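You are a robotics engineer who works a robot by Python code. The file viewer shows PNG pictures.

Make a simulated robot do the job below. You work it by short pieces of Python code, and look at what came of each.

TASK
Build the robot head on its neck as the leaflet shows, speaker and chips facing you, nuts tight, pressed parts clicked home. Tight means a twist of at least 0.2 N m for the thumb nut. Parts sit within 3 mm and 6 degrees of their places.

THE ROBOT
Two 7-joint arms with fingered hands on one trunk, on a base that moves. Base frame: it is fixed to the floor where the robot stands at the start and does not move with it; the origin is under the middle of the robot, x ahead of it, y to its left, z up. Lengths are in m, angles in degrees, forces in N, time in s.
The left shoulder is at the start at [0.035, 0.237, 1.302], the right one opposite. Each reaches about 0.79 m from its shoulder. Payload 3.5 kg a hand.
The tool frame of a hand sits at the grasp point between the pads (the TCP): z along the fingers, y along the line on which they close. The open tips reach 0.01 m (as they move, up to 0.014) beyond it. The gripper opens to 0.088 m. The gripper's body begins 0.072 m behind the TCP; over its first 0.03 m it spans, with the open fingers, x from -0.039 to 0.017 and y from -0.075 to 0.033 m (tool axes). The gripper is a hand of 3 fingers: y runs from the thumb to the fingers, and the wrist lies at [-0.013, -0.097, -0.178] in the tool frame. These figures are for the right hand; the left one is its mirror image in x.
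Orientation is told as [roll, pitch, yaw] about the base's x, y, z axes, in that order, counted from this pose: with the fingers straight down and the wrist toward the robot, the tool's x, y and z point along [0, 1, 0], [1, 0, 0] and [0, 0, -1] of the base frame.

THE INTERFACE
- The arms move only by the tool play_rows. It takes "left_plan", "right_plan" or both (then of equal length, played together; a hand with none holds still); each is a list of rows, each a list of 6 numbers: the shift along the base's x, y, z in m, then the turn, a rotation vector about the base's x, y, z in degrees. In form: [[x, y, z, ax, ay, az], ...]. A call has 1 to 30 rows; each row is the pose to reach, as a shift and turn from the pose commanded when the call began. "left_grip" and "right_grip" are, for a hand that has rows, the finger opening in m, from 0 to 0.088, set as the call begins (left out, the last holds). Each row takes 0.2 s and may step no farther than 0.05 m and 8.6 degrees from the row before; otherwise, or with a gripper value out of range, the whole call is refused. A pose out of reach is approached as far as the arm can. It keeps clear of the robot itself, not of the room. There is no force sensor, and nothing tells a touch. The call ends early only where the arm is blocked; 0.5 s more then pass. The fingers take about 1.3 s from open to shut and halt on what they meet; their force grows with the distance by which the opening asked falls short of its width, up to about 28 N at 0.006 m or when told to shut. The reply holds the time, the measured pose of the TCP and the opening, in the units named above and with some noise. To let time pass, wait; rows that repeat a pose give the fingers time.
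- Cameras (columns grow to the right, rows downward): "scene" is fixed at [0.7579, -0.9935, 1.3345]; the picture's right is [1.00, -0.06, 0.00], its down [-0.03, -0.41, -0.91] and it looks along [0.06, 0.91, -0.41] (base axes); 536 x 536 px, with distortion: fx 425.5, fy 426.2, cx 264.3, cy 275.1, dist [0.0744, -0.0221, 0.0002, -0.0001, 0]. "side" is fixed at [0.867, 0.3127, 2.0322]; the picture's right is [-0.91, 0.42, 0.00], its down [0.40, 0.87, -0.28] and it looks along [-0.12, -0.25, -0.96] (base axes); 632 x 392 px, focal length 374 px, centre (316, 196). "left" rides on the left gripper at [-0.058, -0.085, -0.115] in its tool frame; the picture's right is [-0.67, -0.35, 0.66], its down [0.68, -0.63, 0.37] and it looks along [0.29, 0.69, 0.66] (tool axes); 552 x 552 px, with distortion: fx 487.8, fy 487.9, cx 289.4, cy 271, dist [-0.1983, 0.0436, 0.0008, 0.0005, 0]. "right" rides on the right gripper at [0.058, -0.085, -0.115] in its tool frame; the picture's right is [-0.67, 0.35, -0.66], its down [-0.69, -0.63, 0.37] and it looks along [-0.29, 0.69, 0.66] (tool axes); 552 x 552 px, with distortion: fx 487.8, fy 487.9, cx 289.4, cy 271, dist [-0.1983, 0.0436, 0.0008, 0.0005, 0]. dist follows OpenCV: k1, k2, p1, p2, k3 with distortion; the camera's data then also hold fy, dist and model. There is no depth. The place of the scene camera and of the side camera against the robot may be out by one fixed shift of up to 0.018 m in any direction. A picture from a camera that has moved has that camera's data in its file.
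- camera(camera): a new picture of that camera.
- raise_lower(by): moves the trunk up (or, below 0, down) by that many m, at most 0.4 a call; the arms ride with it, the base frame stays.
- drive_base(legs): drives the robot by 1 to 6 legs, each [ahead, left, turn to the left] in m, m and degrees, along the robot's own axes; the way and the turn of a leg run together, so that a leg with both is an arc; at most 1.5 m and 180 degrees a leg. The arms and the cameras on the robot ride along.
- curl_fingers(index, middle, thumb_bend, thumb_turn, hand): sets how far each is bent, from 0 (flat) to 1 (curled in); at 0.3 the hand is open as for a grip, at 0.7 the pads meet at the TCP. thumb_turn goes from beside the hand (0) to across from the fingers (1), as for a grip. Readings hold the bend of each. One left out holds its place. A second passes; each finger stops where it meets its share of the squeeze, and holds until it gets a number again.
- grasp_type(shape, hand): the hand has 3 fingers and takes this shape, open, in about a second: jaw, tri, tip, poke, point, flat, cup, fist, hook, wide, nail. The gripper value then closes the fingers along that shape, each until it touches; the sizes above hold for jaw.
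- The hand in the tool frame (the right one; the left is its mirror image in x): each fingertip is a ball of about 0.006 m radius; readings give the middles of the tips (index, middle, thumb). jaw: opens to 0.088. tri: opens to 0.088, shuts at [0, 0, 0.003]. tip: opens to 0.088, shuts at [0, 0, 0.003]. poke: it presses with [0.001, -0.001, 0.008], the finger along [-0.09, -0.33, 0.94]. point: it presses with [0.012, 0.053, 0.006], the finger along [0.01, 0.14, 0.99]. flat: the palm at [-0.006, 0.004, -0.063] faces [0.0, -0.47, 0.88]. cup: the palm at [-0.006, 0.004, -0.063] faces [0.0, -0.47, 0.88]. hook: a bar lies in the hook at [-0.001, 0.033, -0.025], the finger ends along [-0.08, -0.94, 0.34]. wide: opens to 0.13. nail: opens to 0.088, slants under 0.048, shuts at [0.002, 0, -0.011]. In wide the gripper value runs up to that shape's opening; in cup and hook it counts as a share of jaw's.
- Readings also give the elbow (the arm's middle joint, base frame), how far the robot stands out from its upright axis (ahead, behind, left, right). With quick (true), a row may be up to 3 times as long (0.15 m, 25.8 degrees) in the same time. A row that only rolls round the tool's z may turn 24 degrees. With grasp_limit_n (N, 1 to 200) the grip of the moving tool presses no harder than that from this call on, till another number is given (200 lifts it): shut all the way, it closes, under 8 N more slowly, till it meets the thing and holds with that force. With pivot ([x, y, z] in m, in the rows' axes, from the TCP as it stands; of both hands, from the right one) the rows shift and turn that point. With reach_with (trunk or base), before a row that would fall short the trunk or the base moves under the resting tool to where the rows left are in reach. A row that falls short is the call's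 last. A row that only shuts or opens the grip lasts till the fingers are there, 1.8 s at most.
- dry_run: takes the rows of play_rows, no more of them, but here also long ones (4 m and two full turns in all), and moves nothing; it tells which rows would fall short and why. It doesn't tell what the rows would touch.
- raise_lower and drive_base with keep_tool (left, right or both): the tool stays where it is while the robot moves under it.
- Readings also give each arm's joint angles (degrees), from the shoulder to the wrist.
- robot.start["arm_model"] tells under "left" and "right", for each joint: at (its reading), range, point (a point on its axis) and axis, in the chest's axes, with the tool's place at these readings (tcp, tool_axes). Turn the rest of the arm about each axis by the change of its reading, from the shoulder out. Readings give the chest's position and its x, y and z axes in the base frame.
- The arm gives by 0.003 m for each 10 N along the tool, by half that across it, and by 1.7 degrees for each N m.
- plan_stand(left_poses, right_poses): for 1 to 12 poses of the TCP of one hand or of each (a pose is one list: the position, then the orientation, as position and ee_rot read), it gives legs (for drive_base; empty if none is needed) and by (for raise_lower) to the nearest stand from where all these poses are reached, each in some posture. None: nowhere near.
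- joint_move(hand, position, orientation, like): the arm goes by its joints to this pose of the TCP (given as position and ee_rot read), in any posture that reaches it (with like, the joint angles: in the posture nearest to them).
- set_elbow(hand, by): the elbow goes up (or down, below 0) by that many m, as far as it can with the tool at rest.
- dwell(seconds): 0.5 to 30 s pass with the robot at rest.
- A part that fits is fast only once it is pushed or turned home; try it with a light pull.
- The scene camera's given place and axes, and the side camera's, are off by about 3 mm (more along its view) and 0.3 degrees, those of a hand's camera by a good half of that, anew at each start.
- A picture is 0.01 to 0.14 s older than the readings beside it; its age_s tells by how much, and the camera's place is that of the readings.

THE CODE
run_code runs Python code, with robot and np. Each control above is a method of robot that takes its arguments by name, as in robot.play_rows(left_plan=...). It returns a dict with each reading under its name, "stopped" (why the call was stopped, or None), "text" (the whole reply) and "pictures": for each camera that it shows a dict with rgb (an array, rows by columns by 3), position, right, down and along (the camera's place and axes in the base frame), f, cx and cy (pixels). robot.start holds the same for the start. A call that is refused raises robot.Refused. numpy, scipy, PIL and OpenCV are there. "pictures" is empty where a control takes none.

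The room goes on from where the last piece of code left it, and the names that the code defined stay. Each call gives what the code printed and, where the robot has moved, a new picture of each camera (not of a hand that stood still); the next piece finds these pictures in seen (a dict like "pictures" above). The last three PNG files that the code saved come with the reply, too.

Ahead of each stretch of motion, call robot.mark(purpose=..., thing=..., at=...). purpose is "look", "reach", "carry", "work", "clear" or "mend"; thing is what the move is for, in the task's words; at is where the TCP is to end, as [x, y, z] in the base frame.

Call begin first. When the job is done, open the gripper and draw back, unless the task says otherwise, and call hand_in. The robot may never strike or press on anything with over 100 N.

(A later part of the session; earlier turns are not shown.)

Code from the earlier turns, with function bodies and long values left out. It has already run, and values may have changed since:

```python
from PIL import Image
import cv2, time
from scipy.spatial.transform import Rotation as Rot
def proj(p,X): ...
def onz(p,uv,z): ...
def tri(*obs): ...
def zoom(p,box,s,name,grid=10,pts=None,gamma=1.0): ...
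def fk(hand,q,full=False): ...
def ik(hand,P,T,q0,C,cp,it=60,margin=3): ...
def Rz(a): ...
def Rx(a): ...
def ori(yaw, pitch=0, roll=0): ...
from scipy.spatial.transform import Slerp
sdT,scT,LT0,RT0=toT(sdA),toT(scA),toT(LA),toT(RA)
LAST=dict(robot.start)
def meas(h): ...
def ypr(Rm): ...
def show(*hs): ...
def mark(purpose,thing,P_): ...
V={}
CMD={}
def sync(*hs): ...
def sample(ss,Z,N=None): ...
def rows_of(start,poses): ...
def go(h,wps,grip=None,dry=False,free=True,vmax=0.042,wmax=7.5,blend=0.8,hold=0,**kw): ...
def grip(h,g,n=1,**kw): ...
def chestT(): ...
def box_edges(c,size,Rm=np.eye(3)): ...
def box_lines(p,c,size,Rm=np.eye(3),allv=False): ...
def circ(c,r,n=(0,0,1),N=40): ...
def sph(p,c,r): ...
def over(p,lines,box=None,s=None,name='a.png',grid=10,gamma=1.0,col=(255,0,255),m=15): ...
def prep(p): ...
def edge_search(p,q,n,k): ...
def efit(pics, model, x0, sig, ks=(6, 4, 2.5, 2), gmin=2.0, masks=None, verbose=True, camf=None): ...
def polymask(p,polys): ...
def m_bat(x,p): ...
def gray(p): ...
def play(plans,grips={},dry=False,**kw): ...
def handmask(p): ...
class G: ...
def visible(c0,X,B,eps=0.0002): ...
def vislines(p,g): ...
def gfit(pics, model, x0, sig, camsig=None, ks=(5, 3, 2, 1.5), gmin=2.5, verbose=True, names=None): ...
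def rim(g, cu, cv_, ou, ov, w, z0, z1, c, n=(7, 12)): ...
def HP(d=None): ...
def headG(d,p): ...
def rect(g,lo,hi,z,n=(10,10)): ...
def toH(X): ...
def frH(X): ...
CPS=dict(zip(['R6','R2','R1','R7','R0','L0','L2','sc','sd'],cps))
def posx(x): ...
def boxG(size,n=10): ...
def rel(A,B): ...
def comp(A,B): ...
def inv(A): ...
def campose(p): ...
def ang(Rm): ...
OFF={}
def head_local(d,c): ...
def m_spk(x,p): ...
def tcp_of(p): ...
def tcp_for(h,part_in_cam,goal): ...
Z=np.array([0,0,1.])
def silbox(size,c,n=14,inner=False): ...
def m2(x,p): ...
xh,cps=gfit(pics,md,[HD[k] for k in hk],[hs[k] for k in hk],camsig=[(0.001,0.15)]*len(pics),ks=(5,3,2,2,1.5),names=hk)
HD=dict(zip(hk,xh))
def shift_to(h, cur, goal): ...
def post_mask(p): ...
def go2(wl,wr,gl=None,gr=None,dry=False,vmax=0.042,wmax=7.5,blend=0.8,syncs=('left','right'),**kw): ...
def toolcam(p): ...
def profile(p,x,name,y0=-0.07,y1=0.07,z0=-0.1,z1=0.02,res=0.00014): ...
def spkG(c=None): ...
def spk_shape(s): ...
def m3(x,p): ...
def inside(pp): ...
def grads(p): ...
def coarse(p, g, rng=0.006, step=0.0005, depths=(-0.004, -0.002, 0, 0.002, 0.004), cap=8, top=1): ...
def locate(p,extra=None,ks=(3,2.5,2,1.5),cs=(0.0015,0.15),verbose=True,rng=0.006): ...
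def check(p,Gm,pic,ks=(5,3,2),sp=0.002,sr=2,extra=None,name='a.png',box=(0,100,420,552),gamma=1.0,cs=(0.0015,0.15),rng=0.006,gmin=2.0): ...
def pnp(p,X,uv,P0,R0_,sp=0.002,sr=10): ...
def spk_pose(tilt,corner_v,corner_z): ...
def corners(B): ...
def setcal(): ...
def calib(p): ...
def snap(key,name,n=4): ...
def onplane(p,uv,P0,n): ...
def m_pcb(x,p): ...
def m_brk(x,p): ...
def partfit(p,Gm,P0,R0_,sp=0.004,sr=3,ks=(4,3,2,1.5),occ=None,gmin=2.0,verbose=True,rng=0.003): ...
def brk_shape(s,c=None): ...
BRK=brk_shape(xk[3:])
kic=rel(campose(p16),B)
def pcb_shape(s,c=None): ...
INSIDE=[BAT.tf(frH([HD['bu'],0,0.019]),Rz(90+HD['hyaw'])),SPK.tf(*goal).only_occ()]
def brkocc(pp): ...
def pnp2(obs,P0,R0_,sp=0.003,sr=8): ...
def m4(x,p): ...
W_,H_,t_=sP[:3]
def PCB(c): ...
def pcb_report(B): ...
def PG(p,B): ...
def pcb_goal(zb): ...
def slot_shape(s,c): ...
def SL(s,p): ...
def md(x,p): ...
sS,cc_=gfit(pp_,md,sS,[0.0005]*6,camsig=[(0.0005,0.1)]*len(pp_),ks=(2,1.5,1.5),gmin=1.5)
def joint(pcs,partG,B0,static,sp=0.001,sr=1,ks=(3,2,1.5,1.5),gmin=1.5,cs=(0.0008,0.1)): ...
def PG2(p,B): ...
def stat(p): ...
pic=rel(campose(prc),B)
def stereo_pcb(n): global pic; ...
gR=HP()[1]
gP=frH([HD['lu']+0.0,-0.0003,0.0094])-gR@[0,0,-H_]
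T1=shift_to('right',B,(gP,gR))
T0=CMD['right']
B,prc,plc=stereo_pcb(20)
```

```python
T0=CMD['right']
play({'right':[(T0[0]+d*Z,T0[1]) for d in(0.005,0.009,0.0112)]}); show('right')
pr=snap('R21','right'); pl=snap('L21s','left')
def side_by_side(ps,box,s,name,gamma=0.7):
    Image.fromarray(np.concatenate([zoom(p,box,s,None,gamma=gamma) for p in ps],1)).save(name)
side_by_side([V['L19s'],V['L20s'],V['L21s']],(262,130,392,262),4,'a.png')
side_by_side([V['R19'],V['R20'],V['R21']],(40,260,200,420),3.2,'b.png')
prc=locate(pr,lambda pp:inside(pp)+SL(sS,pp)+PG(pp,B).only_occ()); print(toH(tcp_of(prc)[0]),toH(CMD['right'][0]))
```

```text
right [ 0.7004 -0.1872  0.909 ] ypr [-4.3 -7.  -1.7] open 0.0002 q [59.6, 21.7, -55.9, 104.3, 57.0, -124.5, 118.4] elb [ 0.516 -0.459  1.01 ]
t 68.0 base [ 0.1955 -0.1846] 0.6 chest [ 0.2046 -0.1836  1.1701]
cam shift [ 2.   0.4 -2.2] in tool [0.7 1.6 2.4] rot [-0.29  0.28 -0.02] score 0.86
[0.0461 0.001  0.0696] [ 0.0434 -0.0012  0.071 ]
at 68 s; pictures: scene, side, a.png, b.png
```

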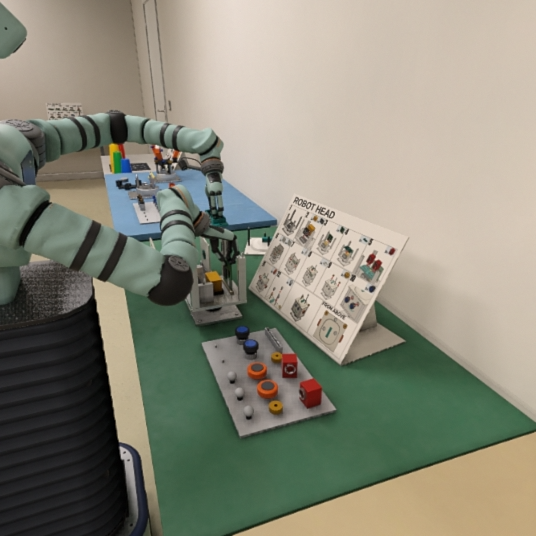

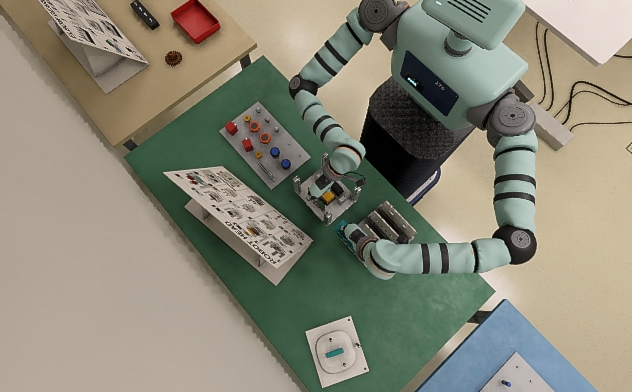

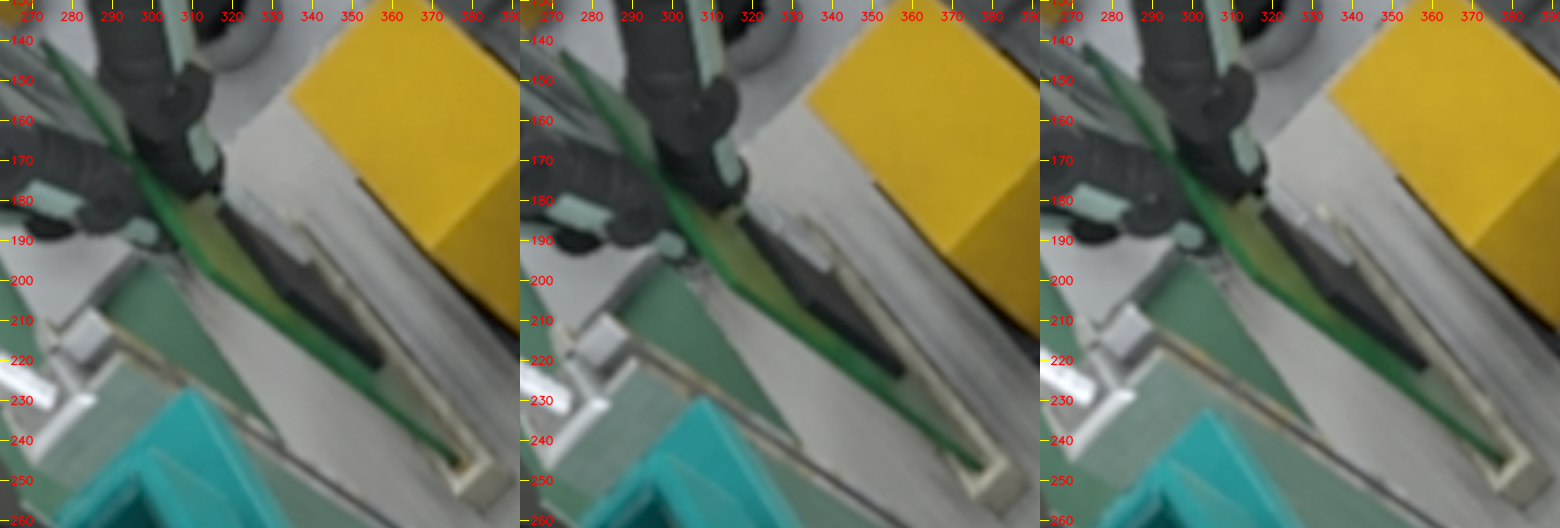

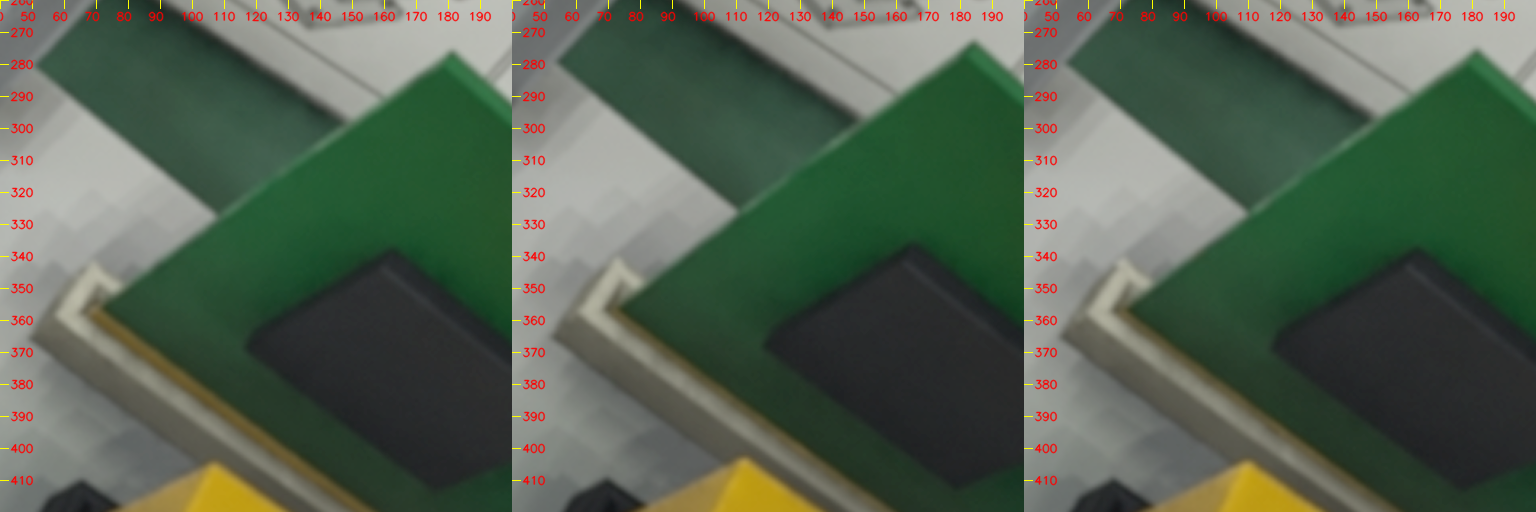

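```python
for k in('L16','L17','L15s','L16s','L17s','L18s','L19s','L20s','L21s'):
    p=V[k]; p2=dict(p); p2.pop('mask',None); B_=partfit(p2,BRK,*comp(campose(p),kic),sp=0.001,sr=2,rng=0.004,verbose=False); kic=rel(campose(p),B_); t=comp(OFF['left'],kic)
    print(k,p['open'],p['tips'].round(4).tolist(),t[0],ang(B_[1]))
over(p2,vislines(p2,BRK.tf(*B_)),name='a.png',gamma=0.7)
```

```text
L16 0.0213 [[-0.0055, 0.0138, 0.0037], [0.0093, 0.0127, 0.0038], [0.0004, -0.0229, 0.0006]] [ 0.0015 -0.0053  0.0153] [-108.16    0.06    0.03]
L17 0.0158 [[-0.005, 0.011, 0.0049], [0.0086, 0.0121, 0.0026], [0.0007, -0.0211, 0.0023]] [ 0.002  -0.0053  0.0154] [179.97   0.92  -0.58]
L15s 0.0158 [[-0.005, 0.011, 0.0049], [0.0086, 0.0121, 0.0026], [0.0007, -0.0211, 0.0023]] [ 0.002  -0.0053  0.0155] [-179.78    1.02   -0.52]
L16s 0.0148 [[-0.0065, 0.0105, 0.0038], [0.0086, 0.0121, 0.0026], [0.0007, -0.0211, 0.0023]] [ 0.0037 -0.005   0.0157] [179.95   3.21  -0.67]
L17s 0.0148 [[-0.0065, 0.0105, 0.0038], [0.0086, 0.0121, 0.0026], [0.0007, -0.0211, 0.0023]] [ 0.0038 -0.005   0.0157] [179.92   3.44  -0.63]
L18s 0.0148 [[-0.0065, 0.0105, 0.0038], [0.0086, 0.0121, 0.0026], [0.0007, -0.0211, 0.0023]] [ 0.0037 -0.005   0.0157] [179.93   3.43  -0.64]
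L19s 0.0148 [[-0.0065, 0.0105, 0.0038], [0.0086, 0.0121, 0.0026], [0.0007, -0.0211, 0.0023]] [ 0.0037 -0.005   0.0157] [179.89   3.39  -0.64]
L20s 0.0149 [[-0.0065, 0.0105, 0.0038], [0.0086, 0.0121, 0.0026], [-0.0013, -0.0203, 0.002]] [ 0.0018 -0.0051  0.0154] [-179.24    1.94   -2.05]
L21s 0.0147 [[-0.004, 0.0106, 0.004], [0.0086, 0.0121, 0.0026], [-0.0013, -0.0203, 0.002]] [ 0.0007 -0.0058  0.014 ] [-178.78    2.79   -2.55]
at 68 s; pictures: a.png
```

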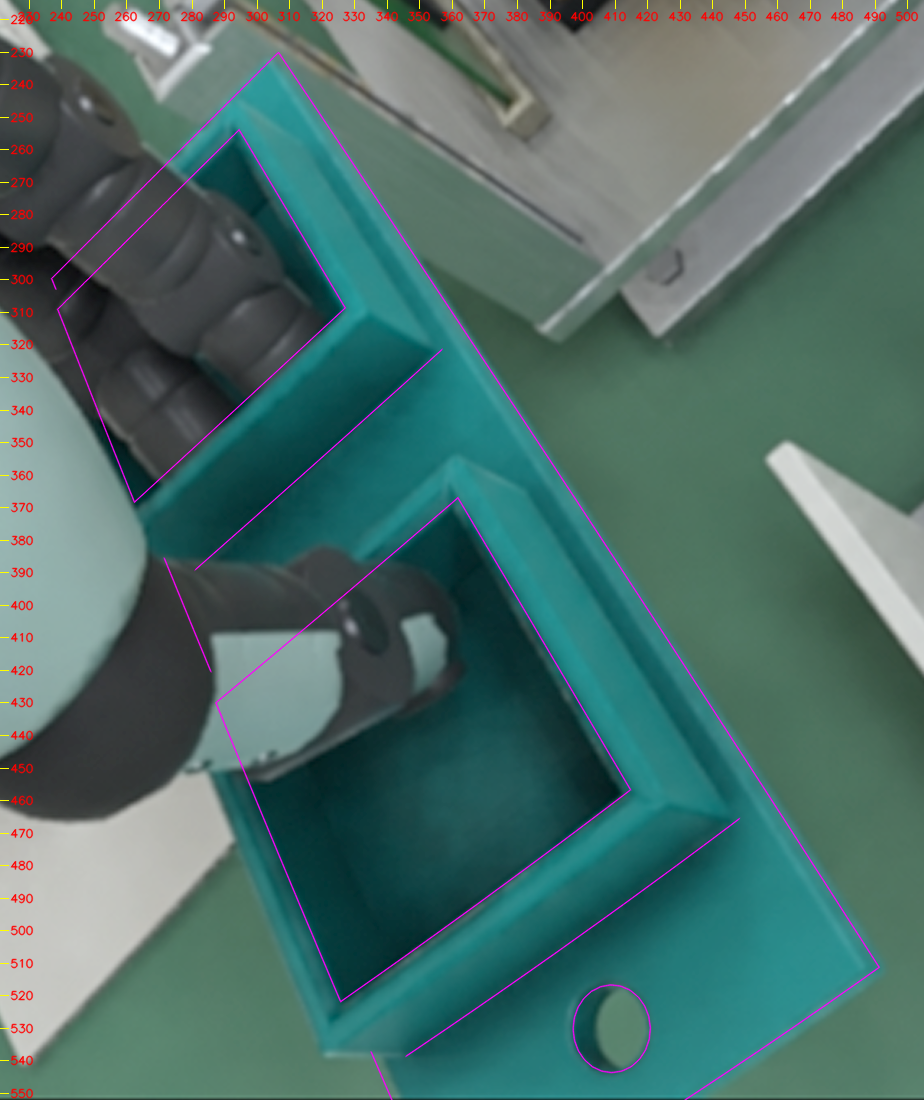

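```python
sc4=snap('sc4','scene',8); sd4=snap('sd4','side',8)
zoom(sc4,(262,345,330,415),15,'a.png',grid=5,gamma=0.7)
print(tri((sdT,(246.3,143)),(scT,(288.8,357.5)),(CPS['R0'],(301.5,193.5))))
print(tri((sdT,(229.7,126)),(scT,(310.5,383.5))))
print(onz(sdT,[(241.3,141),(248.7,137.6),(251.3,144.3),(244,147.3)],0.825),onz(sdT,[(224.3,126.3),(230.5,120.5),(235.7,126),(230,131.5)],0.825))
zoom(V['R7'],(215,480,305,552),10,'b.png',gamma=0.7)
zoom(sd4,(215,110,265,160),20,'c.png',grid=5,gamma=0.7)
```

```text
(array([ 0.7389, -0.5137,  0.8239]), [[0.1, -0.3], [0.6, -0.2], [-0.8, -0.0]])
(array([ 0.7434, -0.6025,  0.8246]), [[0.2, -0.0], [0.3, -0.0]])
[[ 0.7486 -0.5299  0.825 ]
 [ 0.7211 -0.523   0.825 ]
 [ 0.73   -0.497   0.825 ]
 [ 0.7563 -0.5049  0.825 ]] [[ 0.7591 -0.6142  0.825 ]
 [ 0.7287 -0.6178  0.825 ]
 [ 0.728  -0.5885  0.825 ]
 [ 0.7562 -0.5849  0.825 ]]
at 68 s; pictures: a.png, b.png, c.png
```

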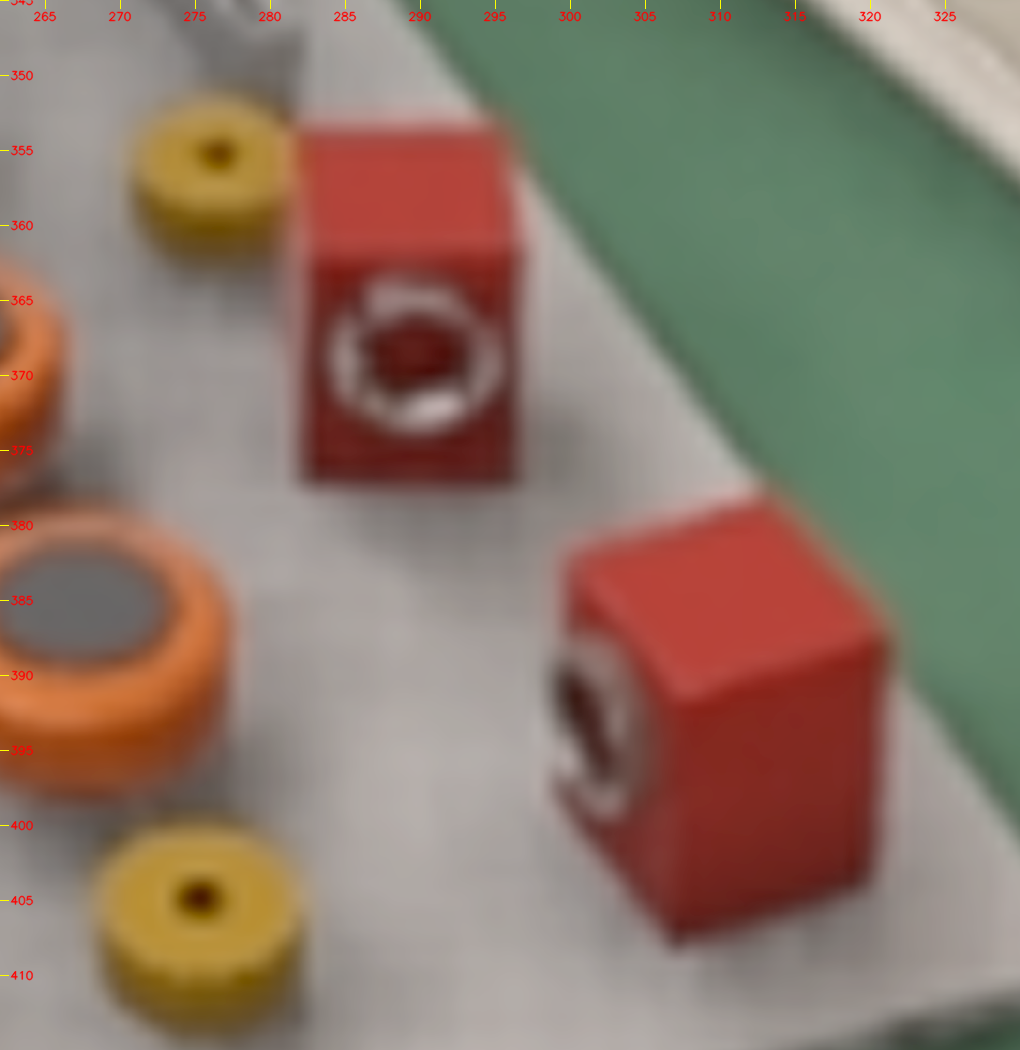

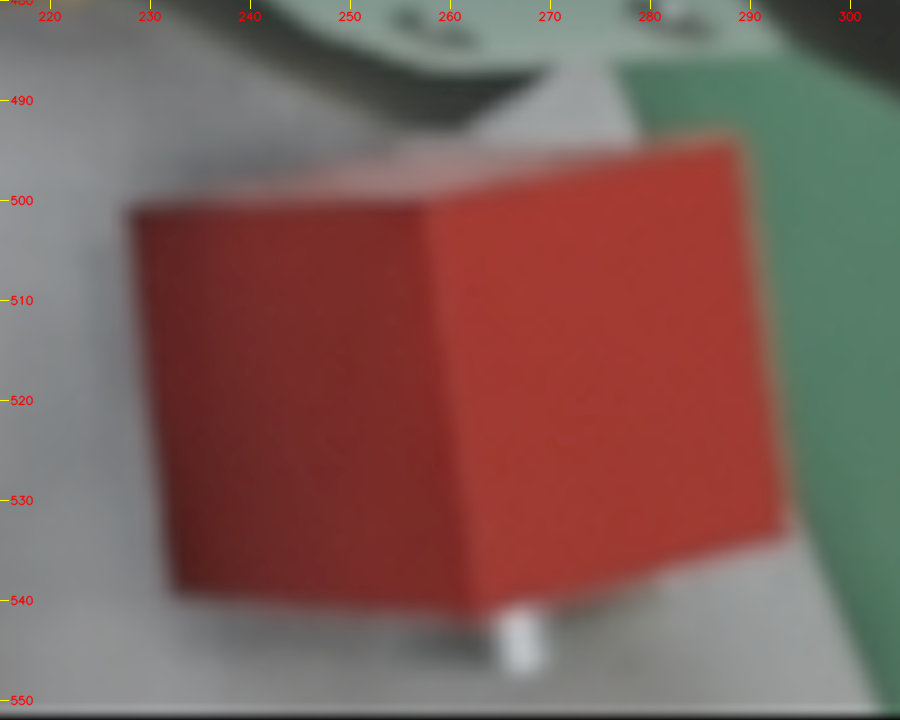

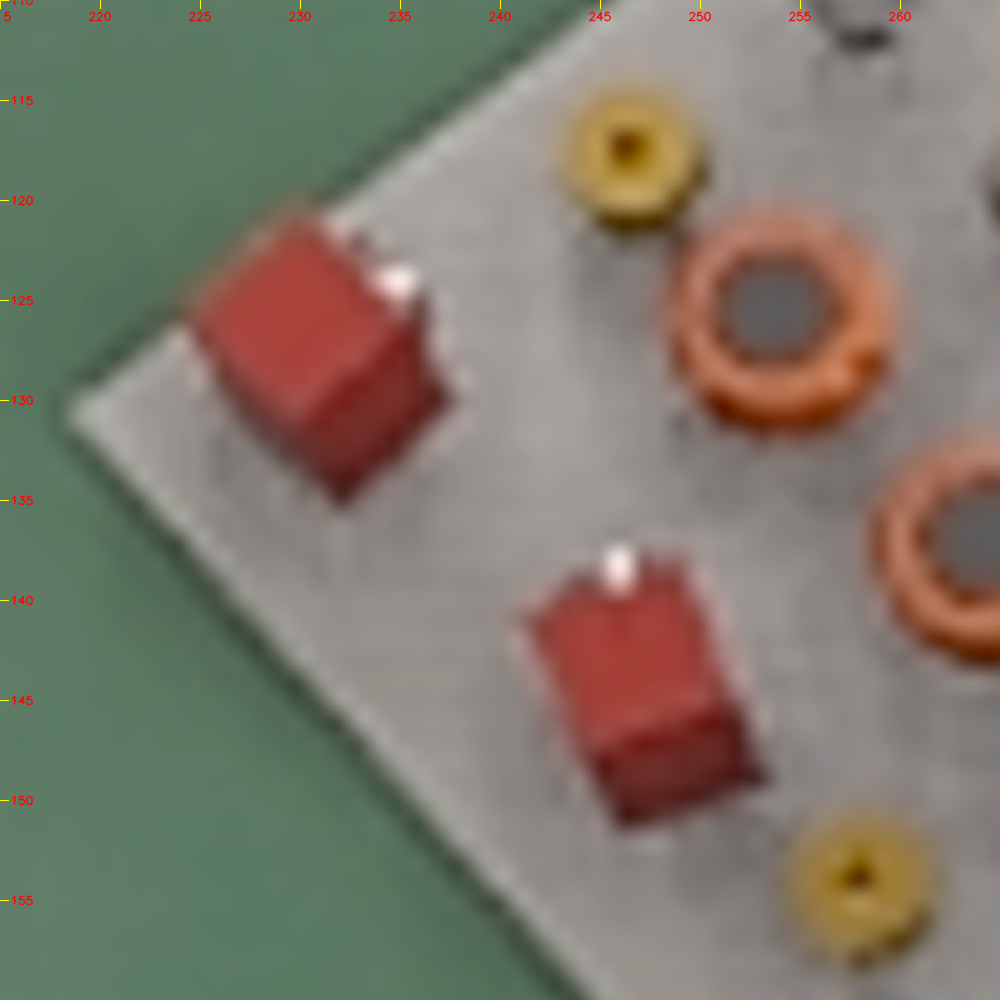

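```python
def mod_shape(s,c=None,ring=True):
    w,h,rz,rr,rl=s; cen=np.array([0,0,h/2]); g=boxG([w,w,h],n=12).tf(cen,np.eye(3))   # ring faces -x
    if ring:
        g.poly(circ([-w/2-rl,0,rz],rr,(1,0,0),24)); g.occ([-w/2-rl+0.0005,-rr*0.7,rz-rr*0.7],[-w/2,rr*0.7,rz+rr*0.7])
    return g
TRZ=0.7845; sM=[0.029,0.040,0.026,0.012,0.004]
def m_mod(x,p): return mod_shape(x[6:]).tf(np.array([x[0],x[1],TRZ]),Rz(x[2]))+mod_shape(x[6:]).tf(np.array([x[3],x[4],TRZ]),Rz(x[5]))
xm,cm_=gfit([sc4,sd4,CPS['R0'],cps[3],V['R14']],m_mod,[0.7389,-0.5137,74,0.7434,-0.6025,4]+sM,[.002,.002,4]*2+[.001,.001,.002,.001,.002],camsig=[(0.0007,0.1)]*5,ks=(3,2,1.5))
over(cm_[0],vislines(cm_[0],m_mod(xm,None)),name='a.png',gamma=0.7)
Cc,cc=chestT()
def track(hand,poses,q0=None,n=8):
    q=np.array(q0 if q0 is not None else LAST[hand+'_joint angles'],float); Cc,cc=chestT(); cur=meas(hand); out=[]
    for P_,R_ in poses:
        sl=Slerp([0,1],Rot.from_matrix([cur[1],R_])); w=0
        for s in np.linspace(0,1,n+1)[1:]:
            q,e=ik(hand,cur[0]*(1-s)+np.array(P_)*s,sl(s).as_matrix(),q,Cc,cc); w=max(w,e)
        cur=(np.array(P_),R_); print('  ',np.round(P_,3),ypr(R_).round(0),q.round(0),'err',round(e,4),'worst',round(w,4),'elb',(Cc@fk(hand,q,True)[2][3]+cc).round(2))
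track('right',[([0.74,-0.51,0.9],ori(60)),([0.739,-0.514,0.815],ori(164))])
track('right',[([0.74,-0.51,0.9],ori(60)),([0.739,-0.514,0.815],ori(164,10))])
track('right',[([0.74,-0.51,0.9],ori(-16)),(frH([-0.032,-0.028,0.082]),ori(-90))])
sync('right')
go('right',[([0.72,-0.3,1.0],ori(30)),([0.739,-0.514,0.9],ori(120)),([0.739,-0.514,0.815],ori(164))],dry=True)
go('right',[([0.68,-0.22,1.0],ori(-45)),(frH([-0.032,-0.028,0.15]),ori(-90)),(frH([-0.032,-0.028,0.082]),ori(-90))],dry=True)
CMD['right']=(T0[0]+0.0112*Z,T0[1])
```

```text
fit [ 0.738  -0.5137 70.5474  0.742  -0.6039  4.1972  0.0292  0.038   0.0245  0.0117  0.0035] sd [0.0007 0.0006 0.3024 0.0007 0.0006 0.5161 0.0001 0.0002 0.0003 0.0002 0.0002]
[(240, 0.2), (233, 0.13), (163, 0.21), (57, 0.3), None]
  cam 0 [-0.1 -0.4  0. ] [-0.02  0.03  0.02]
  cam 1 [-0. -0.  0.] [ 0.    0.01 -0.06]
  cam 2 [ 0.   0.5 -0.4] [0.15 0.06 0.11]
  cam 3 [ 0.4  0.1 -0.6] [0.04 0.04 0.03]
  cam 4 [0. 0. 0.] [0. 0. 0.]
   [ 0.74 -0.51  0.9 ] [60.  0.  0.] [ 50.  69. -46.  80. 126. -68. -31.] err 0.0 worst 0.0002 elb [ 0.43 -0.67  1.11]
   [ 0.739 -0.514  0.815] [164.   0.   0.] [  67.   23.   14.   18.   74. -153. -109.] err 0.0207 worst 0.0207 elb [ 0.54 -0.48  1.07]
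   [ 0.74 -0.51  0.9 ] [60.  0.  0.] [ 50.  69. -46.  80. 126. -68. -31.] err 0.0 worst 0.0002 elb [ 0.43 -0.67  1.11]
   [ 0.739 -0.514  0.815] [164.  10.   0.] [  66.   39.  -54.   37.  130. -129. -109.] err 0.0 worst 0.0001 elb [ 0.53 -0.53  1.08]
   [ 0.74 -0.51  0.9 ] [-16.   0.   0.] [ 41.  65. -37. 105.  65. -87.  87.] err 0.0 worst 0.0 elb [ 0.41 -0.67  1.07]
   [ 0.624 -0.218  0.92 ] [-90.   0.   0.] [ 139.    1. -144.   92.  161.  -66.  169.] err 0.0237 worst 0.0237 elb [ 0.48 -0.25  1.33]
right hand would fall short: row 21, 22, 23, 24, 25, 26 (row 21: the arm is stretched; short by 0.004 m and 2.0 degrees; the last pose is in reach with the trunk moved by -0.1 m; with reach_with the robot looks for a place from which the rows are in reach)
right fingertips at the last pose, as now bent (base frame): [[0.852, -0.29, 0.812], [0.851, -0.276, 0.811], [0.86, -0.284, 0.813]]
right hand would fall short: row 11, 12, 13, 14, 15, 16 (row 11: the arm would meet the robot's body; short by 0.007 m and 5.0 degrees; another posture of the arm reaches the last pose; with reach_with the robot looks for a place from which the rows are in reach)
right fingertips at the last pose, as now bent (base frame): [[0.666, -0.033, 0.917], [0.653, -0.038, 0.916], [0.658, -0.027, 0.918]]
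at 68 s; pictures: scene, side, a.png
```

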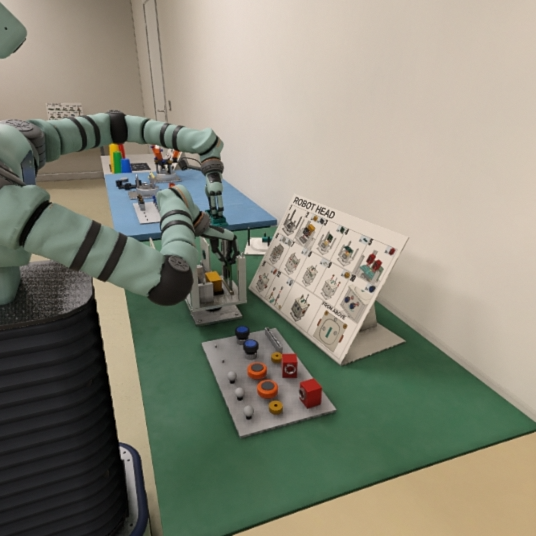

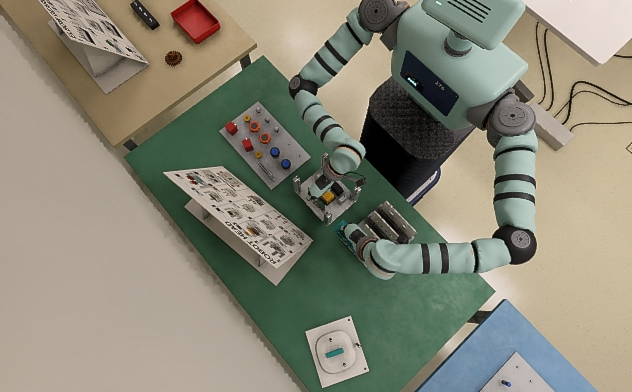

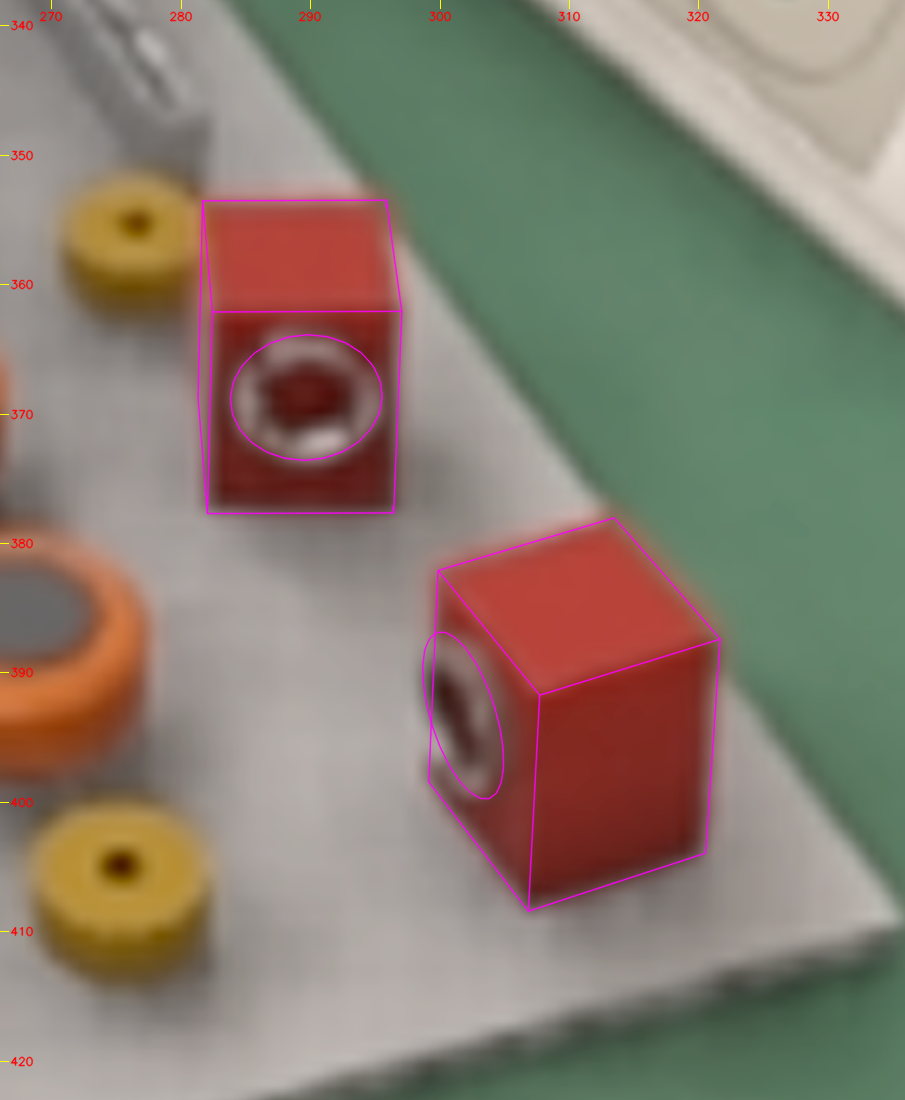

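```python
sM=xm[6:]; MA=(np.array([xm[0],xm[1],TRZ]),Rz(xm[2])); MB=(np.array([xm[3],xm[4],TRZ]),Rz(xm[5]))
RA_=ori(xm[2]+90,7); PA=MA[0]+(sM[1]-0.008)*Z
track('right',[([0.74,-0.51,0.9],ori(90)),(PA,RA_)])
INSIDE.append(G().occ([HD['lu']-0.004,-0.04,0],[HD['lu']+0.001,0.04,0.0775]).tf(*HP()))
mark('clear','circuit board',CMD['right'][0]+0.08*Z)
go('right',[(CMD['right'][0]-0.0015*Z,None)],grip=0.022,free=False,hold=2)
goalK=(frH([HD['nu'],0,HD['th']]),Rz(180+HD['hyaw']))
Tk=tcp_for('left',kic,goalK); print(Tk[0],ypr(Tk[1]))
mark('carry','bracket',Tk[0])
PR=CMD['right'][0]; sync('left'); PL=CMD['left'][0]
wl=[(PL+[-0.02,0,0.005],None,0.003),(frH([-0.03,0.06,0.155]),Tk[1],0.035),([Tk[0][0],Tk[0][1],0.985],None,0.03),(Tk[0]+0.020*Z,None,0.025)]
wr=[(PR+0.04*Z,None,0.025),([0.70,-0.21,1.01],ori(0)),([0.72,-0.42,0.99],ori(55)),([0.735,-0.51,0.93],ori(115,3)),(PA+0.045*Z,RA_)]
go2(wl,wr,syncs=(),dry=True,blend=0.6)
```

```text
[ 0.74 -0.51  0.9 ] [90.  0.  0.] [ 59.  61. -49.  62. 144. -95. -55.] err 0.0 worst 0.0001 elb [ 0.47 -0.63  1.11]
   [ 0.738 -0.514  0.814] [161.   7.   0.] [  69.   36.  -57.   27.  134. -130. -111.] err 0.0 worst 0.0 elb [ 0.54 -0.51  1.08]
right 3 rows; at [ 0.7004 -0.1878  0.9077] ypr [-4.3 -7.  -1.7] err mm [1.3 2.8 0.7] open 0.0171 t 69.1
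[ 0.6236 -0.1949  0.8991] [-90.8434  -2.5359  -2.8097]
every row is in reach
left fingertips at the last pose, as now bent (base frame): [[0.652, -0.022, 0.916], [0.665, -0.019, 0.916], [0.649, 0.009, 0.916]]
right fingertips at the last pose, as now bent (base frame): [[0.838, -0.286, 0.855], [0.84, -0.272, 0.855], [0.871, -0.282, 0.859]]
at 69 s; pictures: scene, right, side
```

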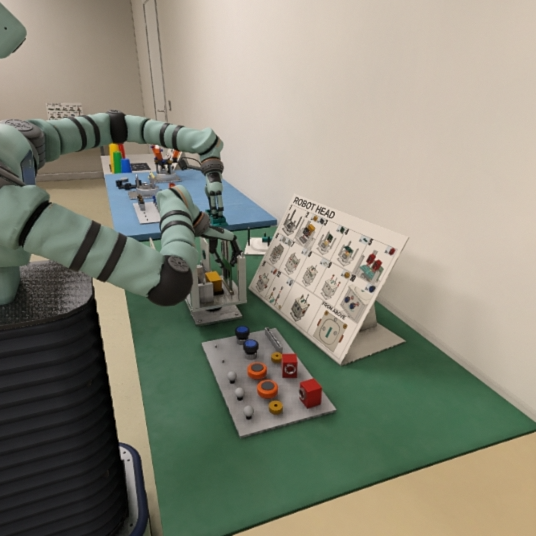

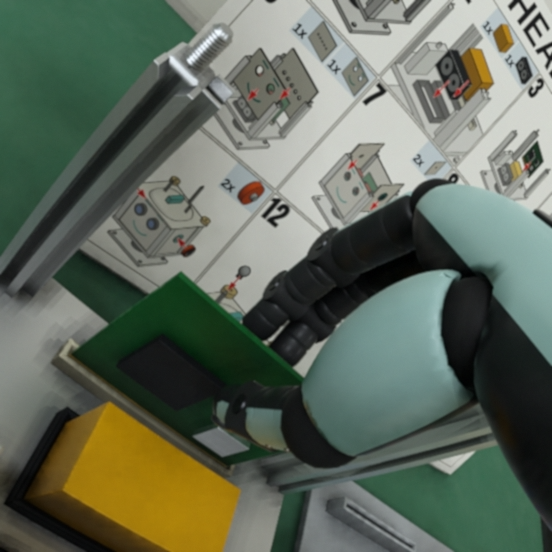

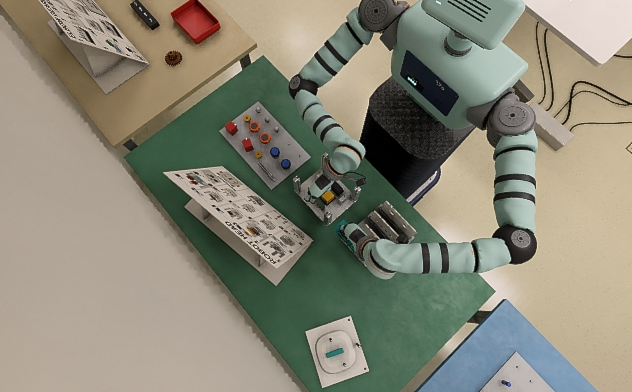

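```python
wl=[(PL+[-0.02,0,0.005],None,0.003),(frH([-0.022,0.06,0.155]),Tk[1],0.035),([Tk[0][0]+0.007,Tk[0][1],0.985],None,0.03),(Tk[0]+[0.004,0,0.04],None,0.025),(Tk[0]+0.020*Z,None,0.02)]
go2(wl,wr,syncs=(),blend=0.6,gr=0.05)
pl=snap('L22','left'); pr=snap('R22','right')
def pinG(p):
    g=G()
    for a in(-1,1):
        c=np.array([HD['nu'],a*HD['nv'],HD['th']]); d=toH(p['position'])-c; n=np.cross(d,Z); n/=np.linalg.norm(n)
        for s in(-1,1): g.line(c+s*n*0.003,c+s*n*0.003+0.007*Z,n=4)
    return g.tf(*HP())
pl['mask']=post_mask(pl)
B=partfit(pl,BRK,*comp(campose(pl),kic),sp=0.001,sr=2,rng=0.004); kic=rel(campose(pl),B)
kic,plc,B=check(pl,BRK,kic,sp=None,extra=lambda pp:inside(pp)+pinG(pp),box=(150,0,552,552),gamma=0.7)
def holes(B): print('holes',[toH(B[0]+B[1]@[0,a*0.054,0]).round(4) for a in(-1,1)])
holes(B)
over(pr,vislines(pr,m_mod(xm,pr)),name='b.png',gamma=0.7)
```

```text
27 rows
left [ 0.6229 -0.1945  0.9182] ypr [-90.7  -2.5  -3. ] open 0.0148 q [87.8, 45.0, -87.3, 101.5, 119.2, -43.7, -17.0] elb [0.54  0.166 1.179]
right [ 0.7392 -0.5133  0.862 ] ypr [160.4   6.6   0.1] open 0.0482 q [65.7, 39.5, -40.3, 40.7, 138.3, -150.0, -87.7] elb [ 0.522 -0.542  1.079]
t 75.6 base [ 0.1955 -0.1846] 0.6 chest [ 0.2058 -0.1865  1.1693]
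fit [ 0.0009 -0.0008 -0.0008 -0.3598 -2.026  -1.122 ] sd [0.0001 0.0001 0.0002 0.1254 0.2511 0.0727]
[(77, 0.26)]
cam shift [-1.3 -3.2 -2. ] in tool [-1.1  3.1  2.2] rot [-0.02 -0.12  0.04] score 0.82
part in tool [ 0.0029 -0.0055  0.0145] in H [-0.0307 -0.0043  0.0649] [179.11   1.97   0.53]
holes [array([-0.0299,  0.0496,  0.0644]), array([-0.0316, -0.0583,  0.0654])]
at 76 s; pictures: scene, right, left, side, a.png, b.png
```

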